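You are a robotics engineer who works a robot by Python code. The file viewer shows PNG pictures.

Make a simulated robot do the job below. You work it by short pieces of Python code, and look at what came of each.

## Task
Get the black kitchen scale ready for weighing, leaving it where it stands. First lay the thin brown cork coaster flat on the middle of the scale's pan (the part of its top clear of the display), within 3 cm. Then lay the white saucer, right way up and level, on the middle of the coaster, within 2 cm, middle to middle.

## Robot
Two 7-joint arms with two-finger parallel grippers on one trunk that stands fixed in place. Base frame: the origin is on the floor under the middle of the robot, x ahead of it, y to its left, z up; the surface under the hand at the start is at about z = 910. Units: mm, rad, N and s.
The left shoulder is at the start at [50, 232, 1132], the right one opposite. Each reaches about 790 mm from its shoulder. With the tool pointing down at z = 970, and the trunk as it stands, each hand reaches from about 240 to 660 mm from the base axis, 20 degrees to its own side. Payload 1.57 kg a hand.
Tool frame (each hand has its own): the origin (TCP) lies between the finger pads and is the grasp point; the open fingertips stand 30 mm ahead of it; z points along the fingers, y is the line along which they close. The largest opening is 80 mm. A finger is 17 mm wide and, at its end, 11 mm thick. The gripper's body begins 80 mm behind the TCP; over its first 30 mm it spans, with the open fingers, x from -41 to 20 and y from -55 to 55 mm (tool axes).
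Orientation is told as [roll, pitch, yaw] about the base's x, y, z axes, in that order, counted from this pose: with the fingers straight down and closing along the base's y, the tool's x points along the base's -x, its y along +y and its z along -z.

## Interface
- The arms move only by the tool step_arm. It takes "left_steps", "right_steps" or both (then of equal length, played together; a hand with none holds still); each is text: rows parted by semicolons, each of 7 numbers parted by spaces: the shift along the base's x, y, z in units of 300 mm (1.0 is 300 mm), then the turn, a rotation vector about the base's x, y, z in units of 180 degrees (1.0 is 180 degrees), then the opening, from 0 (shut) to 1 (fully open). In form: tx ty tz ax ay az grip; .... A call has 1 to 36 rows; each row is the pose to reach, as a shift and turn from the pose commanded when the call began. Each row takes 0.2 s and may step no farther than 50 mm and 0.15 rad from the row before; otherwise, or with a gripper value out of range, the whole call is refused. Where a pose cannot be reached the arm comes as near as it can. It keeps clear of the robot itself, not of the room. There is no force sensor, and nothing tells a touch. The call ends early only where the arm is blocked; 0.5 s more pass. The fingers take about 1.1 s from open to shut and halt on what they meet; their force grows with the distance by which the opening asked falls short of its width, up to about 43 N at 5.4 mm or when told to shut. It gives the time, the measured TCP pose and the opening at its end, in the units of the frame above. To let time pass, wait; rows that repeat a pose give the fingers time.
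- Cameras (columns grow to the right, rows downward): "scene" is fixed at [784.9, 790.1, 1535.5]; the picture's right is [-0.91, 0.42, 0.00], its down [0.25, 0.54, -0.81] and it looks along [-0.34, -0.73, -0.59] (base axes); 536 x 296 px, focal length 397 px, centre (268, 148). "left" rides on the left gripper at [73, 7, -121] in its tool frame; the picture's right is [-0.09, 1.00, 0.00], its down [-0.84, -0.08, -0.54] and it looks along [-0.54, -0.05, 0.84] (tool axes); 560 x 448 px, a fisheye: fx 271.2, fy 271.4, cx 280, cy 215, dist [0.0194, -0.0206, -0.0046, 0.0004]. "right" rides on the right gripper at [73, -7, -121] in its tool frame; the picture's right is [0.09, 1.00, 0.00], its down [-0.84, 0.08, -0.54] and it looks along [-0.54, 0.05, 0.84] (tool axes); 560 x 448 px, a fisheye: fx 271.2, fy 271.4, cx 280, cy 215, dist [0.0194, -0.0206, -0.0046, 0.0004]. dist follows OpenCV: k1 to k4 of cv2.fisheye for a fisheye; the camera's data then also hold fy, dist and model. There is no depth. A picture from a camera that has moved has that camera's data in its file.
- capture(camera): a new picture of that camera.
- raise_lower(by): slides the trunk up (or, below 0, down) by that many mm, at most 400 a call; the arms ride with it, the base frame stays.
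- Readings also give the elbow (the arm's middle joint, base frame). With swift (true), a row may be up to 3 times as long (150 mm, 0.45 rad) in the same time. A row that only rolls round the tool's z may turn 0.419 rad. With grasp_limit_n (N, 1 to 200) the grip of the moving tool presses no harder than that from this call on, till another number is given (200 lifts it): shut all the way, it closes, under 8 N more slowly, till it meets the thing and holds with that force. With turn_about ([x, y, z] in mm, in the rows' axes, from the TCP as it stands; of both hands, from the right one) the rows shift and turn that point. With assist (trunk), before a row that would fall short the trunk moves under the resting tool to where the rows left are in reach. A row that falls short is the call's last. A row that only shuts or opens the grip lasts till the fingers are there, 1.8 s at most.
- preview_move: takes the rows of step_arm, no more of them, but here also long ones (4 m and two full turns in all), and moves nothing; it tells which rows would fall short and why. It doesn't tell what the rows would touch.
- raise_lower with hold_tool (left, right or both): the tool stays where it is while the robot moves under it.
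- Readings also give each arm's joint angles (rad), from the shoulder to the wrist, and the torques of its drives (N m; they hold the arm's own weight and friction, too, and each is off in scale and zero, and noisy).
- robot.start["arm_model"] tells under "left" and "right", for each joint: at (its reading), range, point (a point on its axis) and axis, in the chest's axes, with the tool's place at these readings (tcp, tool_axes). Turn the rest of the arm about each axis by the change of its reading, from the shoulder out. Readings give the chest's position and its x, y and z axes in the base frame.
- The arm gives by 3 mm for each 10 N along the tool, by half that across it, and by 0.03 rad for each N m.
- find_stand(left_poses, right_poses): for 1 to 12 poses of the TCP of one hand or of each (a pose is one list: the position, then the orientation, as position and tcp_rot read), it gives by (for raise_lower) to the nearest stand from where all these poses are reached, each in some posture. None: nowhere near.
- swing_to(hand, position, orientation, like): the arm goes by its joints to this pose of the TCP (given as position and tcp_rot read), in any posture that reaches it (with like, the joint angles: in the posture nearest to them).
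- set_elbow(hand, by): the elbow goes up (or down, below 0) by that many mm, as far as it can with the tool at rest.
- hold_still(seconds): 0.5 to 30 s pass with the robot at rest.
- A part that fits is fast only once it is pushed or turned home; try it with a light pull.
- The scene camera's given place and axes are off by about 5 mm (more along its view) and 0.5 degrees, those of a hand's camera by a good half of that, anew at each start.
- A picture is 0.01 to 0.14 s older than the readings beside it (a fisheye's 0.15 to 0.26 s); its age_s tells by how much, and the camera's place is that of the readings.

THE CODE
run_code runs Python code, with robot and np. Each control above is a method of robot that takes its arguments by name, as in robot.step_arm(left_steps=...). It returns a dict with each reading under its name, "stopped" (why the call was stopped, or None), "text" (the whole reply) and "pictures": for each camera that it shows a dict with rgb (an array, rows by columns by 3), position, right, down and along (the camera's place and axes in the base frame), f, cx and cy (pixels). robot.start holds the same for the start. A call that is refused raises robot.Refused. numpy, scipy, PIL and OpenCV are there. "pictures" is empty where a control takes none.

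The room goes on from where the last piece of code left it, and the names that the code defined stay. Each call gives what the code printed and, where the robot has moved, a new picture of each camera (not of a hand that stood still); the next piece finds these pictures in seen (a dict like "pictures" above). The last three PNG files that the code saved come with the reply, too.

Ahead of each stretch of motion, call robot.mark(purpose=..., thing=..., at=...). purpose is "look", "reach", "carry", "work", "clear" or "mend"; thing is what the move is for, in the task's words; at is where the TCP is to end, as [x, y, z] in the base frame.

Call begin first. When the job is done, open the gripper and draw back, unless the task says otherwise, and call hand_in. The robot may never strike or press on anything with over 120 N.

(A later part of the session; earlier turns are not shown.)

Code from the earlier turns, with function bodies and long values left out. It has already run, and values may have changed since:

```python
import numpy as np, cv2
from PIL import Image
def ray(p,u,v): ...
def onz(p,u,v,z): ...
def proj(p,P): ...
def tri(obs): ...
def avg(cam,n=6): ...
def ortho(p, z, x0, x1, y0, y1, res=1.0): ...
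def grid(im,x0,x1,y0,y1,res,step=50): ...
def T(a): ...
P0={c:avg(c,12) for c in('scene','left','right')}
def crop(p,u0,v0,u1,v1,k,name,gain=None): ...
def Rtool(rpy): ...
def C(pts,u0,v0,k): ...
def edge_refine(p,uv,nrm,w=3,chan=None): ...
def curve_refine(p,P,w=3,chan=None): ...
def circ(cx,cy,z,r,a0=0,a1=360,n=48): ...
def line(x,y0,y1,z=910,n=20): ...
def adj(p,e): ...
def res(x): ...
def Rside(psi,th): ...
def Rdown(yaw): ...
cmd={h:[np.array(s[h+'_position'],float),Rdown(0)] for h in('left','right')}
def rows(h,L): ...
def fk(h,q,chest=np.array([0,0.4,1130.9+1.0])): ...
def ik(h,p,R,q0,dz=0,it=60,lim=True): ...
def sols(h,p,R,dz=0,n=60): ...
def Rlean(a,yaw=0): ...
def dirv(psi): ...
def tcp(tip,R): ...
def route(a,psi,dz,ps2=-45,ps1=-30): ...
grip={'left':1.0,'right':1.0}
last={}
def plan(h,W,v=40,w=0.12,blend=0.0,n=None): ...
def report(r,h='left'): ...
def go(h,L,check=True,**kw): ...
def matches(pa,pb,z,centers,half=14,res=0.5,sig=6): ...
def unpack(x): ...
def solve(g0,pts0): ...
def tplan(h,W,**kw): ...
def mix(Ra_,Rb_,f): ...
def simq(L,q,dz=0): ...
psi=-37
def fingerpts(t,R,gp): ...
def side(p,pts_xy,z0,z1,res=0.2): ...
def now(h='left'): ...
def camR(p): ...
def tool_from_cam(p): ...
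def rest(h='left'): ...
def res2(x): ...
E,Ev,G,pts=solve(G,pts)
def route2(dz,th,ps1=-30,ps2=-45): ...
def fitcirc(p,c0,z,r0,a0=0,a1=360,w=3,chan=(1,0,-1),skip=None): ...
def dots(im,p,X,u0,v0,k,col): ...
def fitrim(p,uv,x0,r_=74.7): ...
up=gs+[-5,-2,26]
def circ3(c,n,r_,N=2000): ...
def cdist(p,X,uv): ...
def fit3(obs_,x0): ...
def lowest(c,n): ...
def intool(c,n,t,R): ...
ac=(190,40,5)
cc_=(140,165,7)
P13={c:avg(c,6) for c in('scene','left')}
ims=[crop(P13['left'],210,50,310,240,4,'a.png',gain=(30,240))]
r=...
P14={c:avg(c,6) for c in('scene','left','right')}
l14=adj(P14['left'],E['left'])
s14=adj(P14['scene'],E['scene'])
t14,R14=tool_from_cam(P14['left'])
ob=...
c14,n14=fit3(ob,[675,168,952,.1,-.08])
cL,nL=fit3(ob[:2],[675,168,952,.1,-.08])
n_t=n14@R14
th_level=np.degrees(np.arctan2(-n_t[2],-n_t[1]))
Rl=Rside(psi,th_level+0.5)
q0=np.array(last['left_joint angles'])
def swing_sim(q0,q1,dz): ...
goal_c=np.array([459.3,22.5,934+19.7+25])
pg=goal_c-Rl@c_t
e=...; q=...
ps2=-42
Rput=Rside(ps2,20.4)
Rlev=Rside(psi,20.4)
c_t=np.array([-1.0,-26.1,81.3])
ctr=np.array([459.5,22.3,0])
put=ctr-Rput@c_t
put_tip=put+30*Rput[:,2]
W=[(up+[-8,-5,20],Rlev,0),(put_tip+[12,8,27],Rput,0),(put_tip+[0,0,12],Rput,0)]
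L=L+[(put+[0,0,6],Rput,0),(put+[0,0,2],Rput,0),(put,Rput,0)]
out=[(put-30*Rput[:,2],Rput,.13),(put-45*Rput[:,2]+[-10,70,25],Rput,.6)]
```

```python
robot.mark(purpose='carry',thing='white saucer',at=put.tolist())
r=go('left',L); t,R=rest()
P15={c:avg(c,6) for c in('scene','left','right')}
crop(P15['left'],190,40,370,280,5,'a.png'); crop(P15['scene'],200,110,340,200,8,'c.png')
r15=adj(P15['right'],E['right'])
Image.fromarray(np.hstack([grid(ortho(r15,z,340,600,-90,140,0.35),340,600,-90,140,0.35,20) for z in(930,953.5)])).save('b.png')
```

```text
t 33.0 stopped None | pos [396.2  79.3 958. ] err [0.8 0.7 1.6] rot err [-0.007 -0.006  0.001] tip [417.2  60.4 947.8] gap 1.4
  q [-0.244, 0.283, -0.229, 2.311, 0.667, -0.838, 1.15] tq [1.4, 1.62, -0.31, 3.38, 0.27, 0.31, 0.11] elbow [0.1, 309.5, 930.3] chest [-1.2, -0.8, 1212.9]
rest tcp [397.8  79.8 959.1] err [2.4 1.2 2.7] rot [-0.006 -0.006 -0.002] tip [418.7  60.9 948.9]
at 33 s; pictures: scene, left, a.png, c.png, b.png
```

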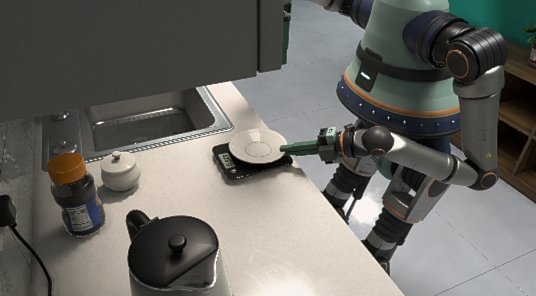

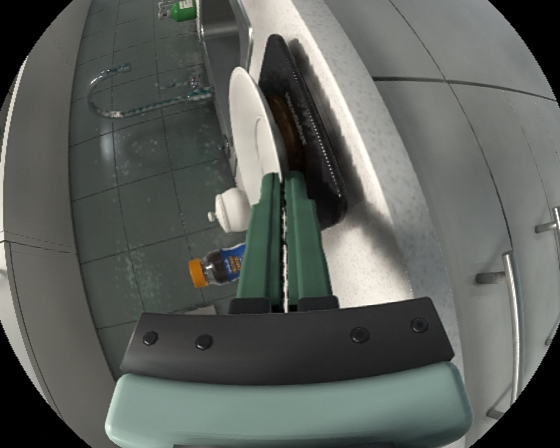

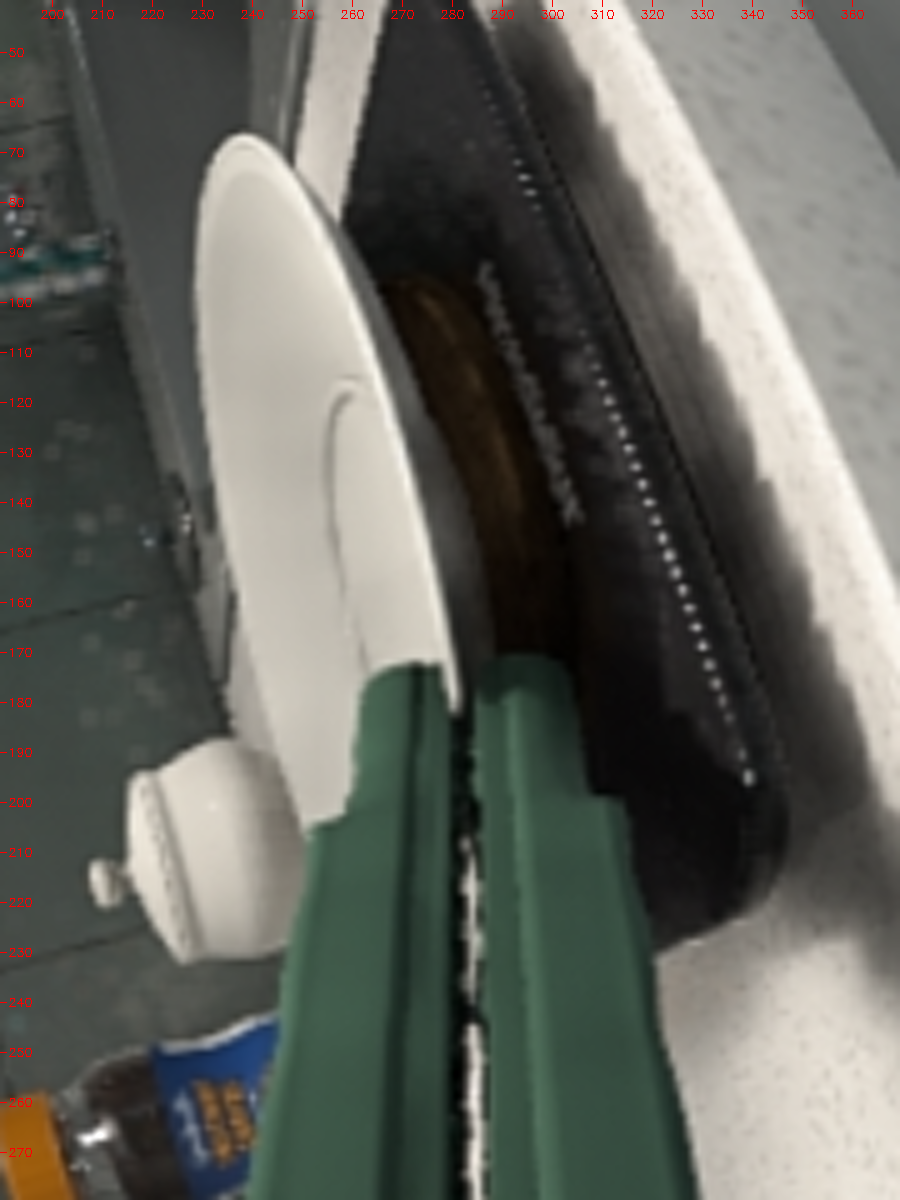

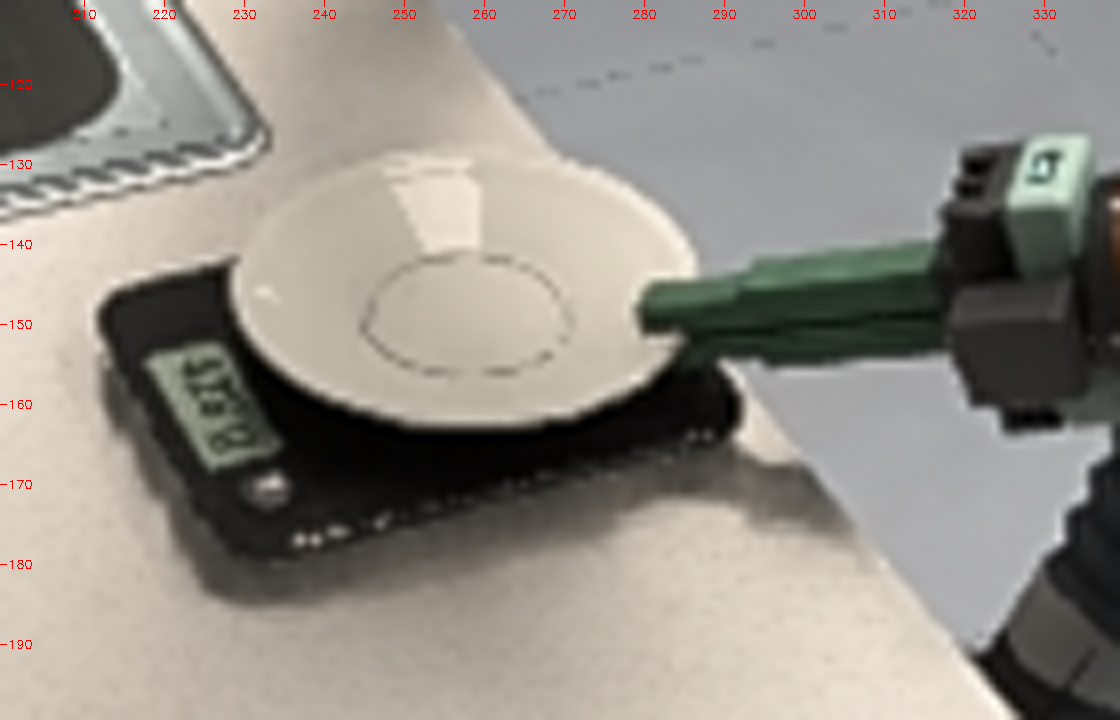

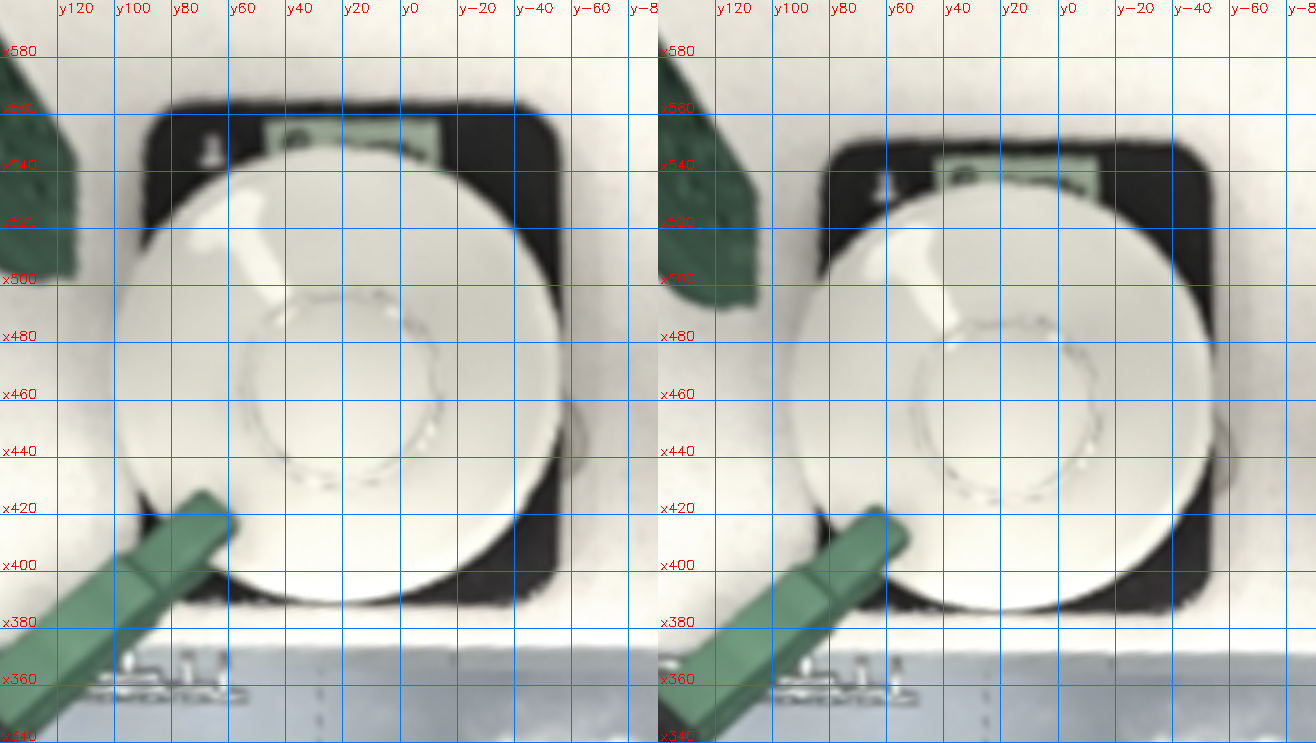

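```python
zt=Rput[:,2]; Rend=Rside(-42,20.4); endtip=np.array([385,185,1015.])
robot.mark(purpose='clear',thing='white saucer',at=tcp(endtip,Rend).tolist())
L=[(put,Rput,.125)]
L+=[(put-a*zt+[0,0,b],Rput,.125) for a,b in((3,.5),(11,1),(21,1),(31,2))]
keep=(cmd['left'],grip['left']); cmd['left']=[L[-1][0],Rput]; grip['left']=.125
L2=tplan('left',[(put_tip-36*zt+[-2,32,22],Rput,.3),(endtip,Rend,1.0)],v=30,blend=.6)
cmd['left'],grip['left']=keep
L+=L2
for p,R,g in L:
    tip=p+30*R[:,2]; lo=tip+(g*40+11)*R[:,1]; print(tip.round(0),'lower',lo.round(0),'r',round(np.hypot(*(tip[:2]-[461,20]))),round(g,2))
r=go('left',L)
P16={c:avg(c,8) for c in('scene','left','right')}
crop(P16['scene'],200,110,340,200,8,'c.png')
r16=adj(P16['right'],E['right'])
Image.fromarray(np.hstack([grid(ortho(r16,z,340,600,-90,140,0.35),340,600,-90,140,0.35,20) for z in(930,954)])).save('b.png')
crop(P16['left'],180,0,380,200,5,'a.png');
```

```text
[416.  60. 946.] lower [412.  64. 931.] r 60 0.12
[414.  62. 947.] lower [410.  65. 932.] r 63 0.12
[409.  67. 951.] lower [405.  70. 936.] r 70 0.12
[402.  73. 954.] lower [398.  77. 939.] r 80 0.12
[395.  79. 959.] lower [391.  83. 944.] r 89 0.12
[393.  89. 965.] lower [389.  93. 948.] r 96 0.17
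[390. 109. 977.] lower [385. 115. 957.] r 114 0.27
[388. 131. 989.] lower [381. 138. 961.] r 133 0.46
[387. 153. 999.] lower [377. 162. 963.] r 152 0.68
[ 386.  175. 1010.] lower [373. 186. 966.] r 172 0.9
[ 385.  185. 1015.] lower [372. 197. 967.] r 182 1.0
t 35.9 stopped None | pos [ 362.7  203.6 1026.6] err [-1.4 -0.2  1.1] rot err [-0.    -0.003 -0.001] tip [ 383.6  184.8 1016.2] gap 79.5
  q [-0.463, 0.62, 0.33, 2.477, 1.276, -0.876, 1.086] tq [1.05, 4.42, 1.56, 3.13, 0.27, 0.69, 0.11] elbow [-36.8, 407.8, 992.3] chest [-1.0, -0.8, 1212.9]
at 36 s; pictures: scene, left, c.png, b.png, a.png
```

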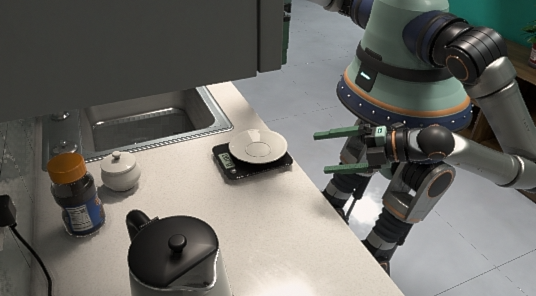

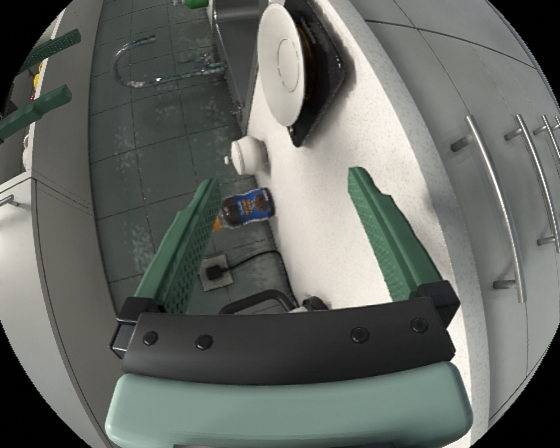

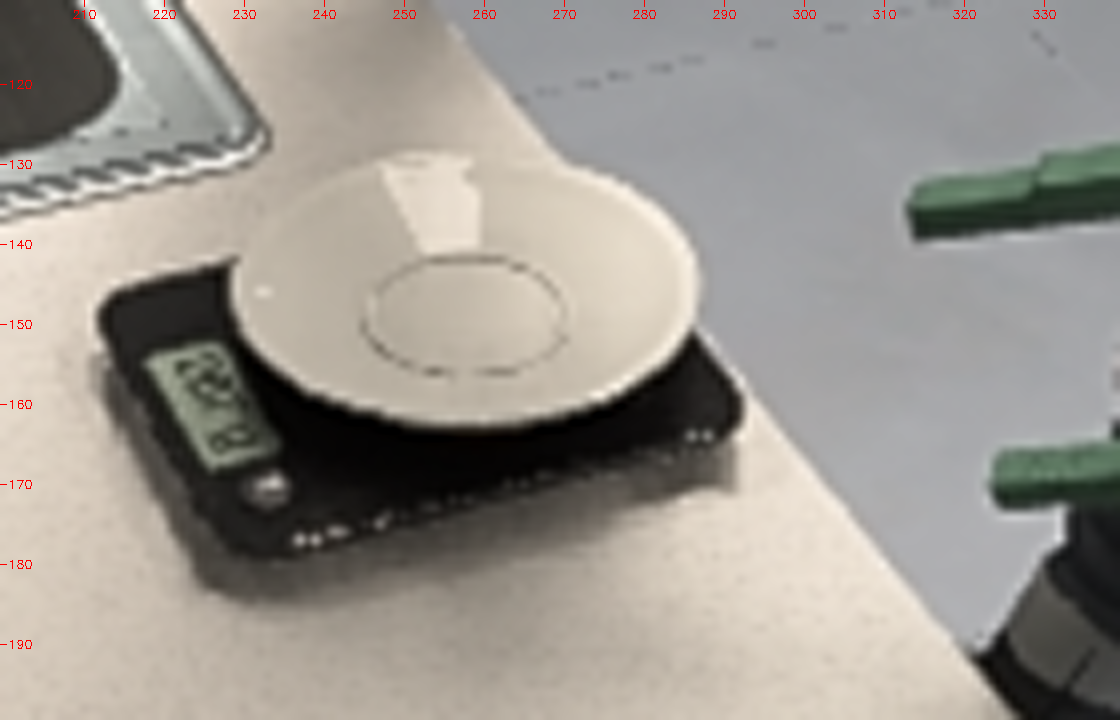

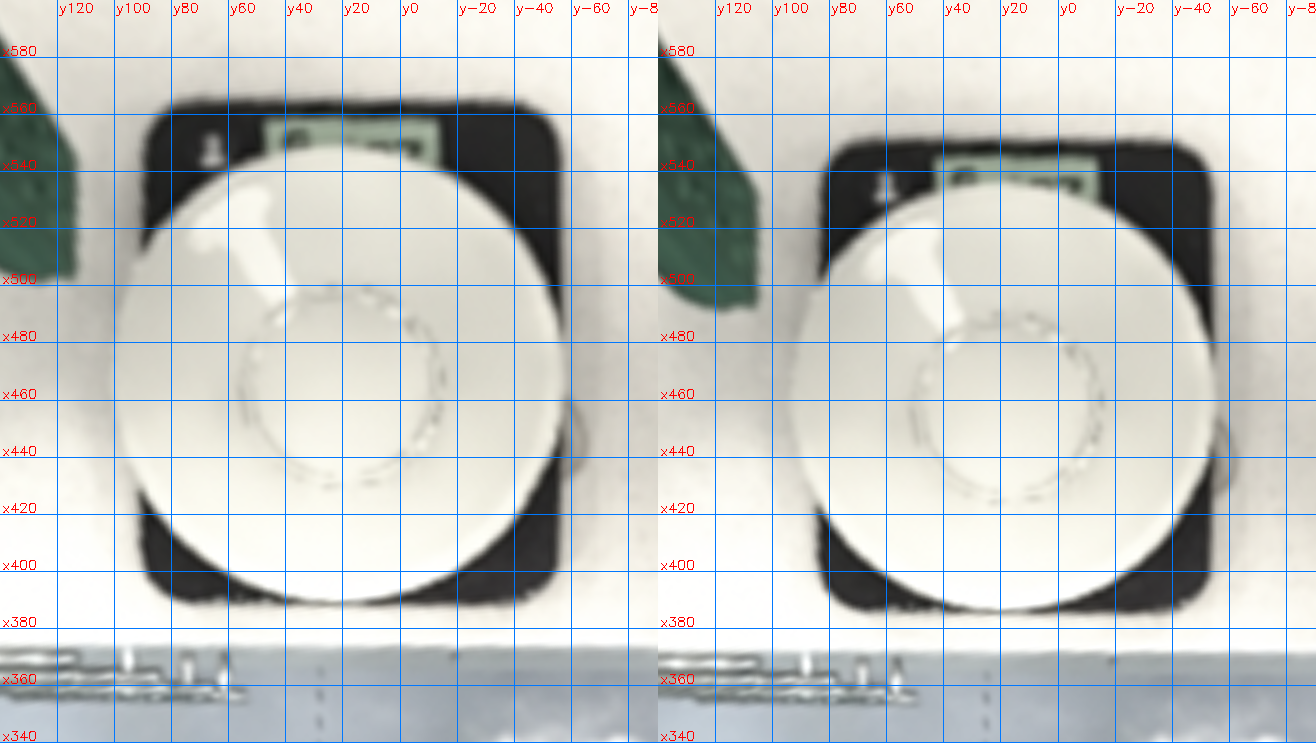

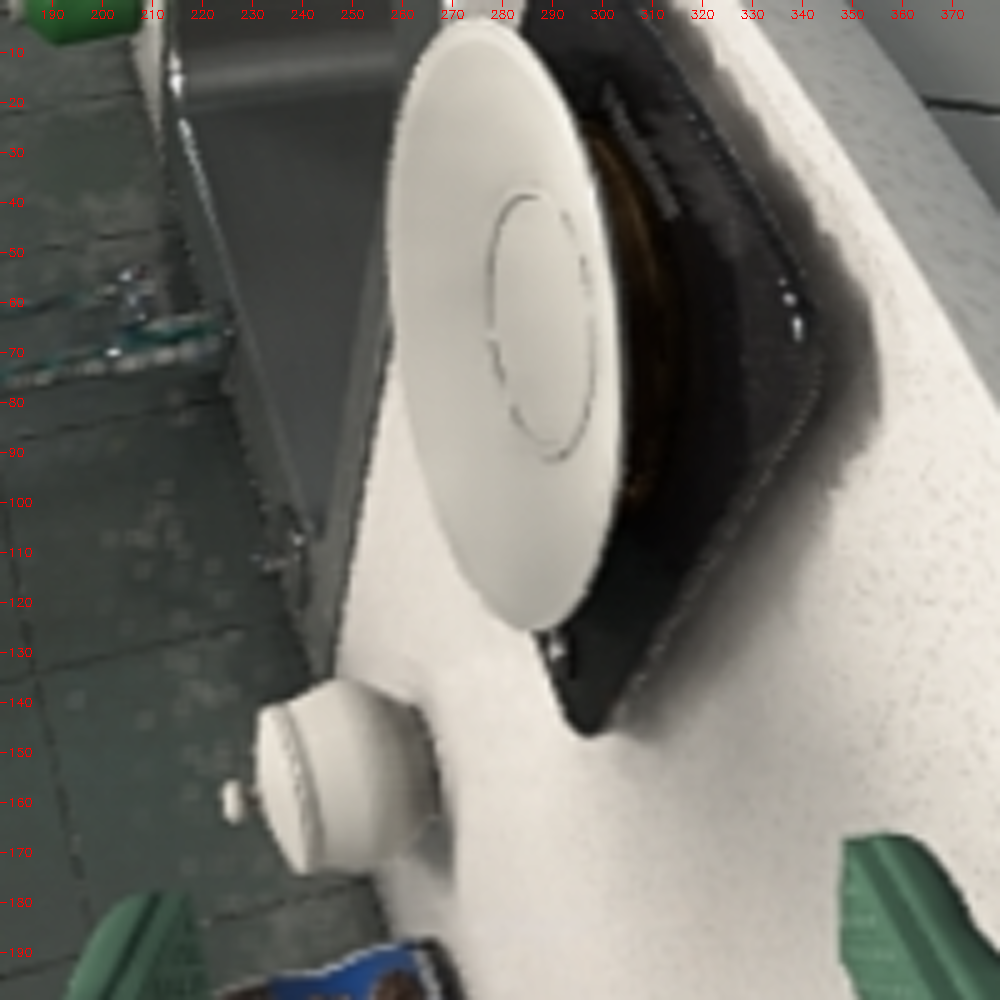

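```python
l16=adj(P16['left'],E['left']); s16=adj(P16['scene'],E['scene'])
ob=[(l16,'rim',C([(478,21),(425,50),(395,130),(387,230),(398,370),(430,510),(480,600),(532,631),(585,600),(618,510),(623,380),(608,235),(572,110),(525,40)],180,0,5),1),
    (l16,'well',C([(528,195),(497,230),(490,300),(503,385),(555,461),(590,420),(590,300),(567,220)],180,0,5),1),
    (s16,'rim',C([(230,290),(255,350),(350,408),(480,430),(600,410),(680,350),(701,285),(670,215),(590,168)],200,110,8),.5)]
c16,n16=fit3(ob,[461,20,954,0,0])
print('from above',fitcirc(r16,(461,19.5),954.5,74.7,w=2,chan=None))
im=crop(P16['left'],250,0,350,150,7,'a.png',gain=(0,90))
dots(im,l16,circ(459.5,22.5,933.8,50.3,n=70),250,0,7,(0,255,0)); Image.fromarray(im).save('a.png')
a=P0['scene']['rgb']; b=P16['scene']['rgb']
df=np.clip(np.abs(a.astype(int)-b)*3,0,255).astype(np.uint8)
Image.fromarray(cv2.resize(np.vstack([b,df]),None,fx=2,fy=2,interpolation=cv2.INTER_CUBIC)).save('b.png')
```

```text
centre [461.9  24.3 955.9] normal [-0.011  0.007  1.   ] tilt 0.7 rms 0.46
from above (array([461.3,  19.3]), np.float64(74.6), 0.38)
at 36 s; pictures: a.png, b.png
```

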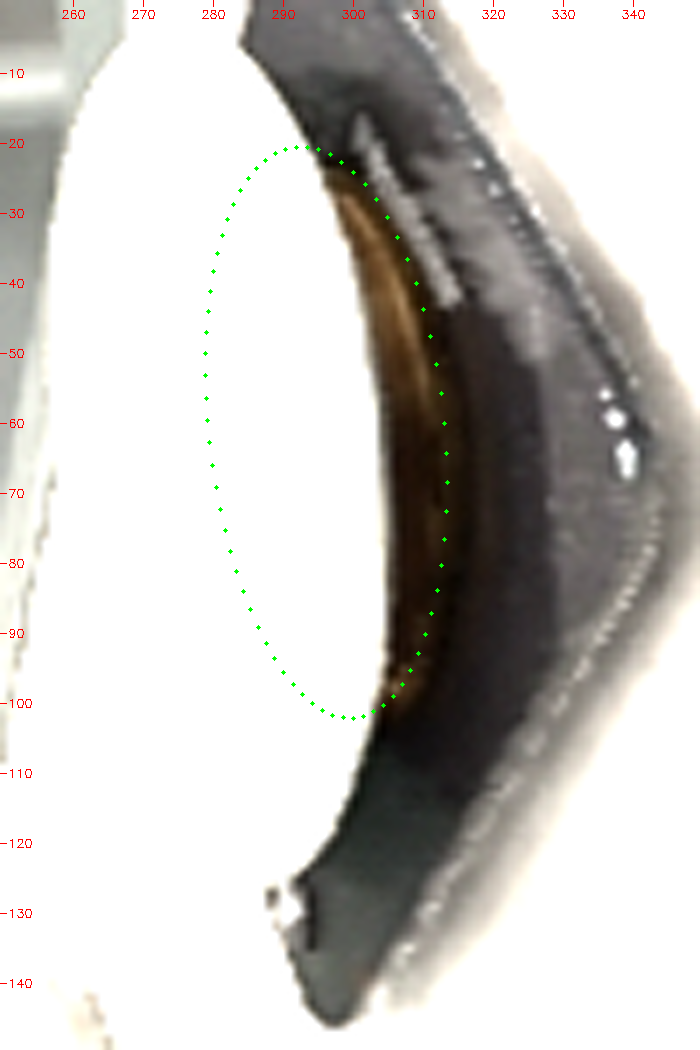

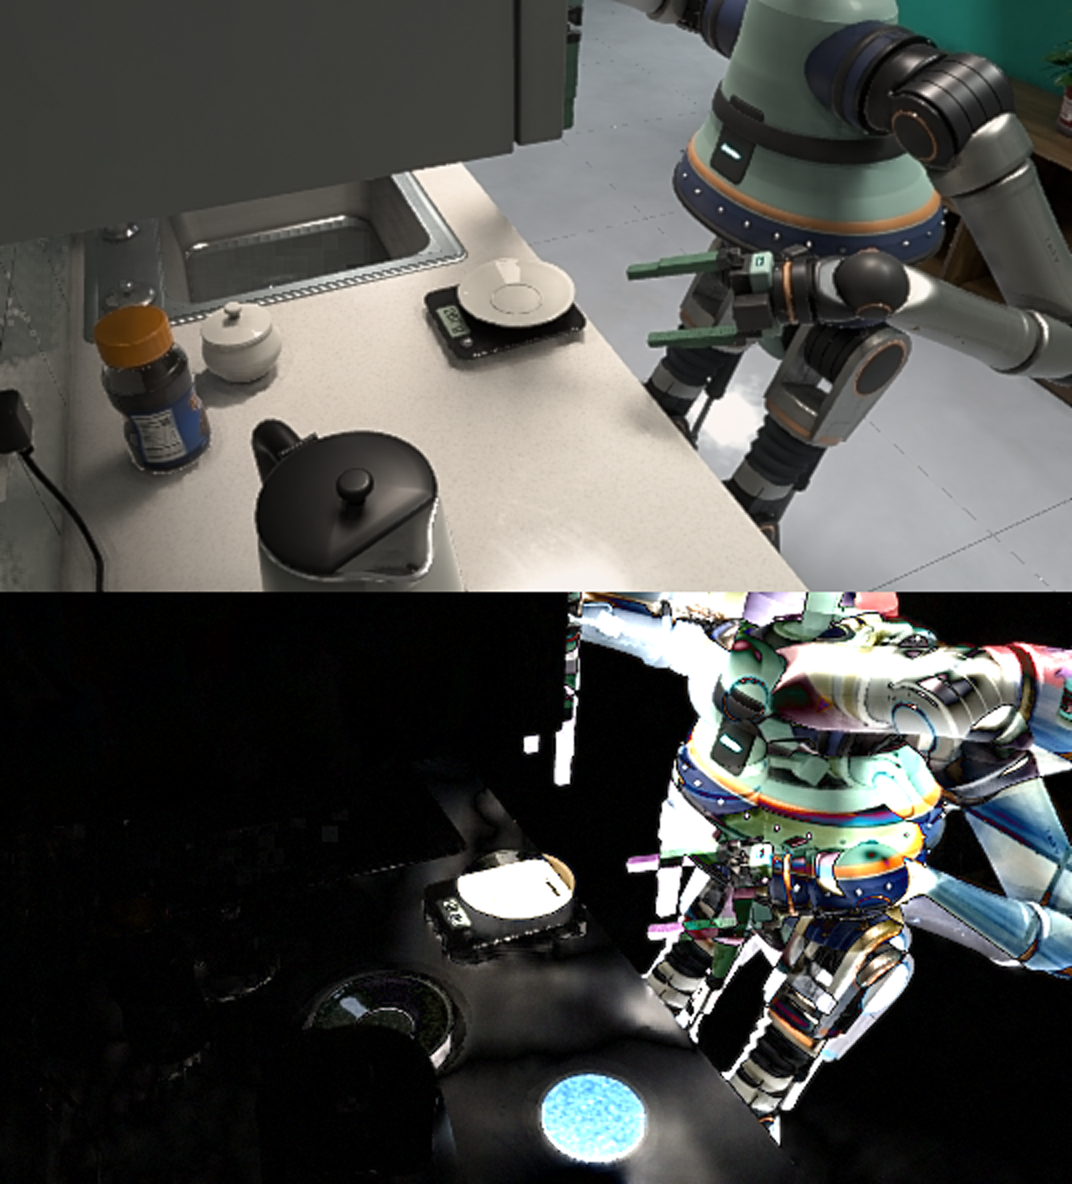

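Request:
hand_in()

```text
Handed in.
```

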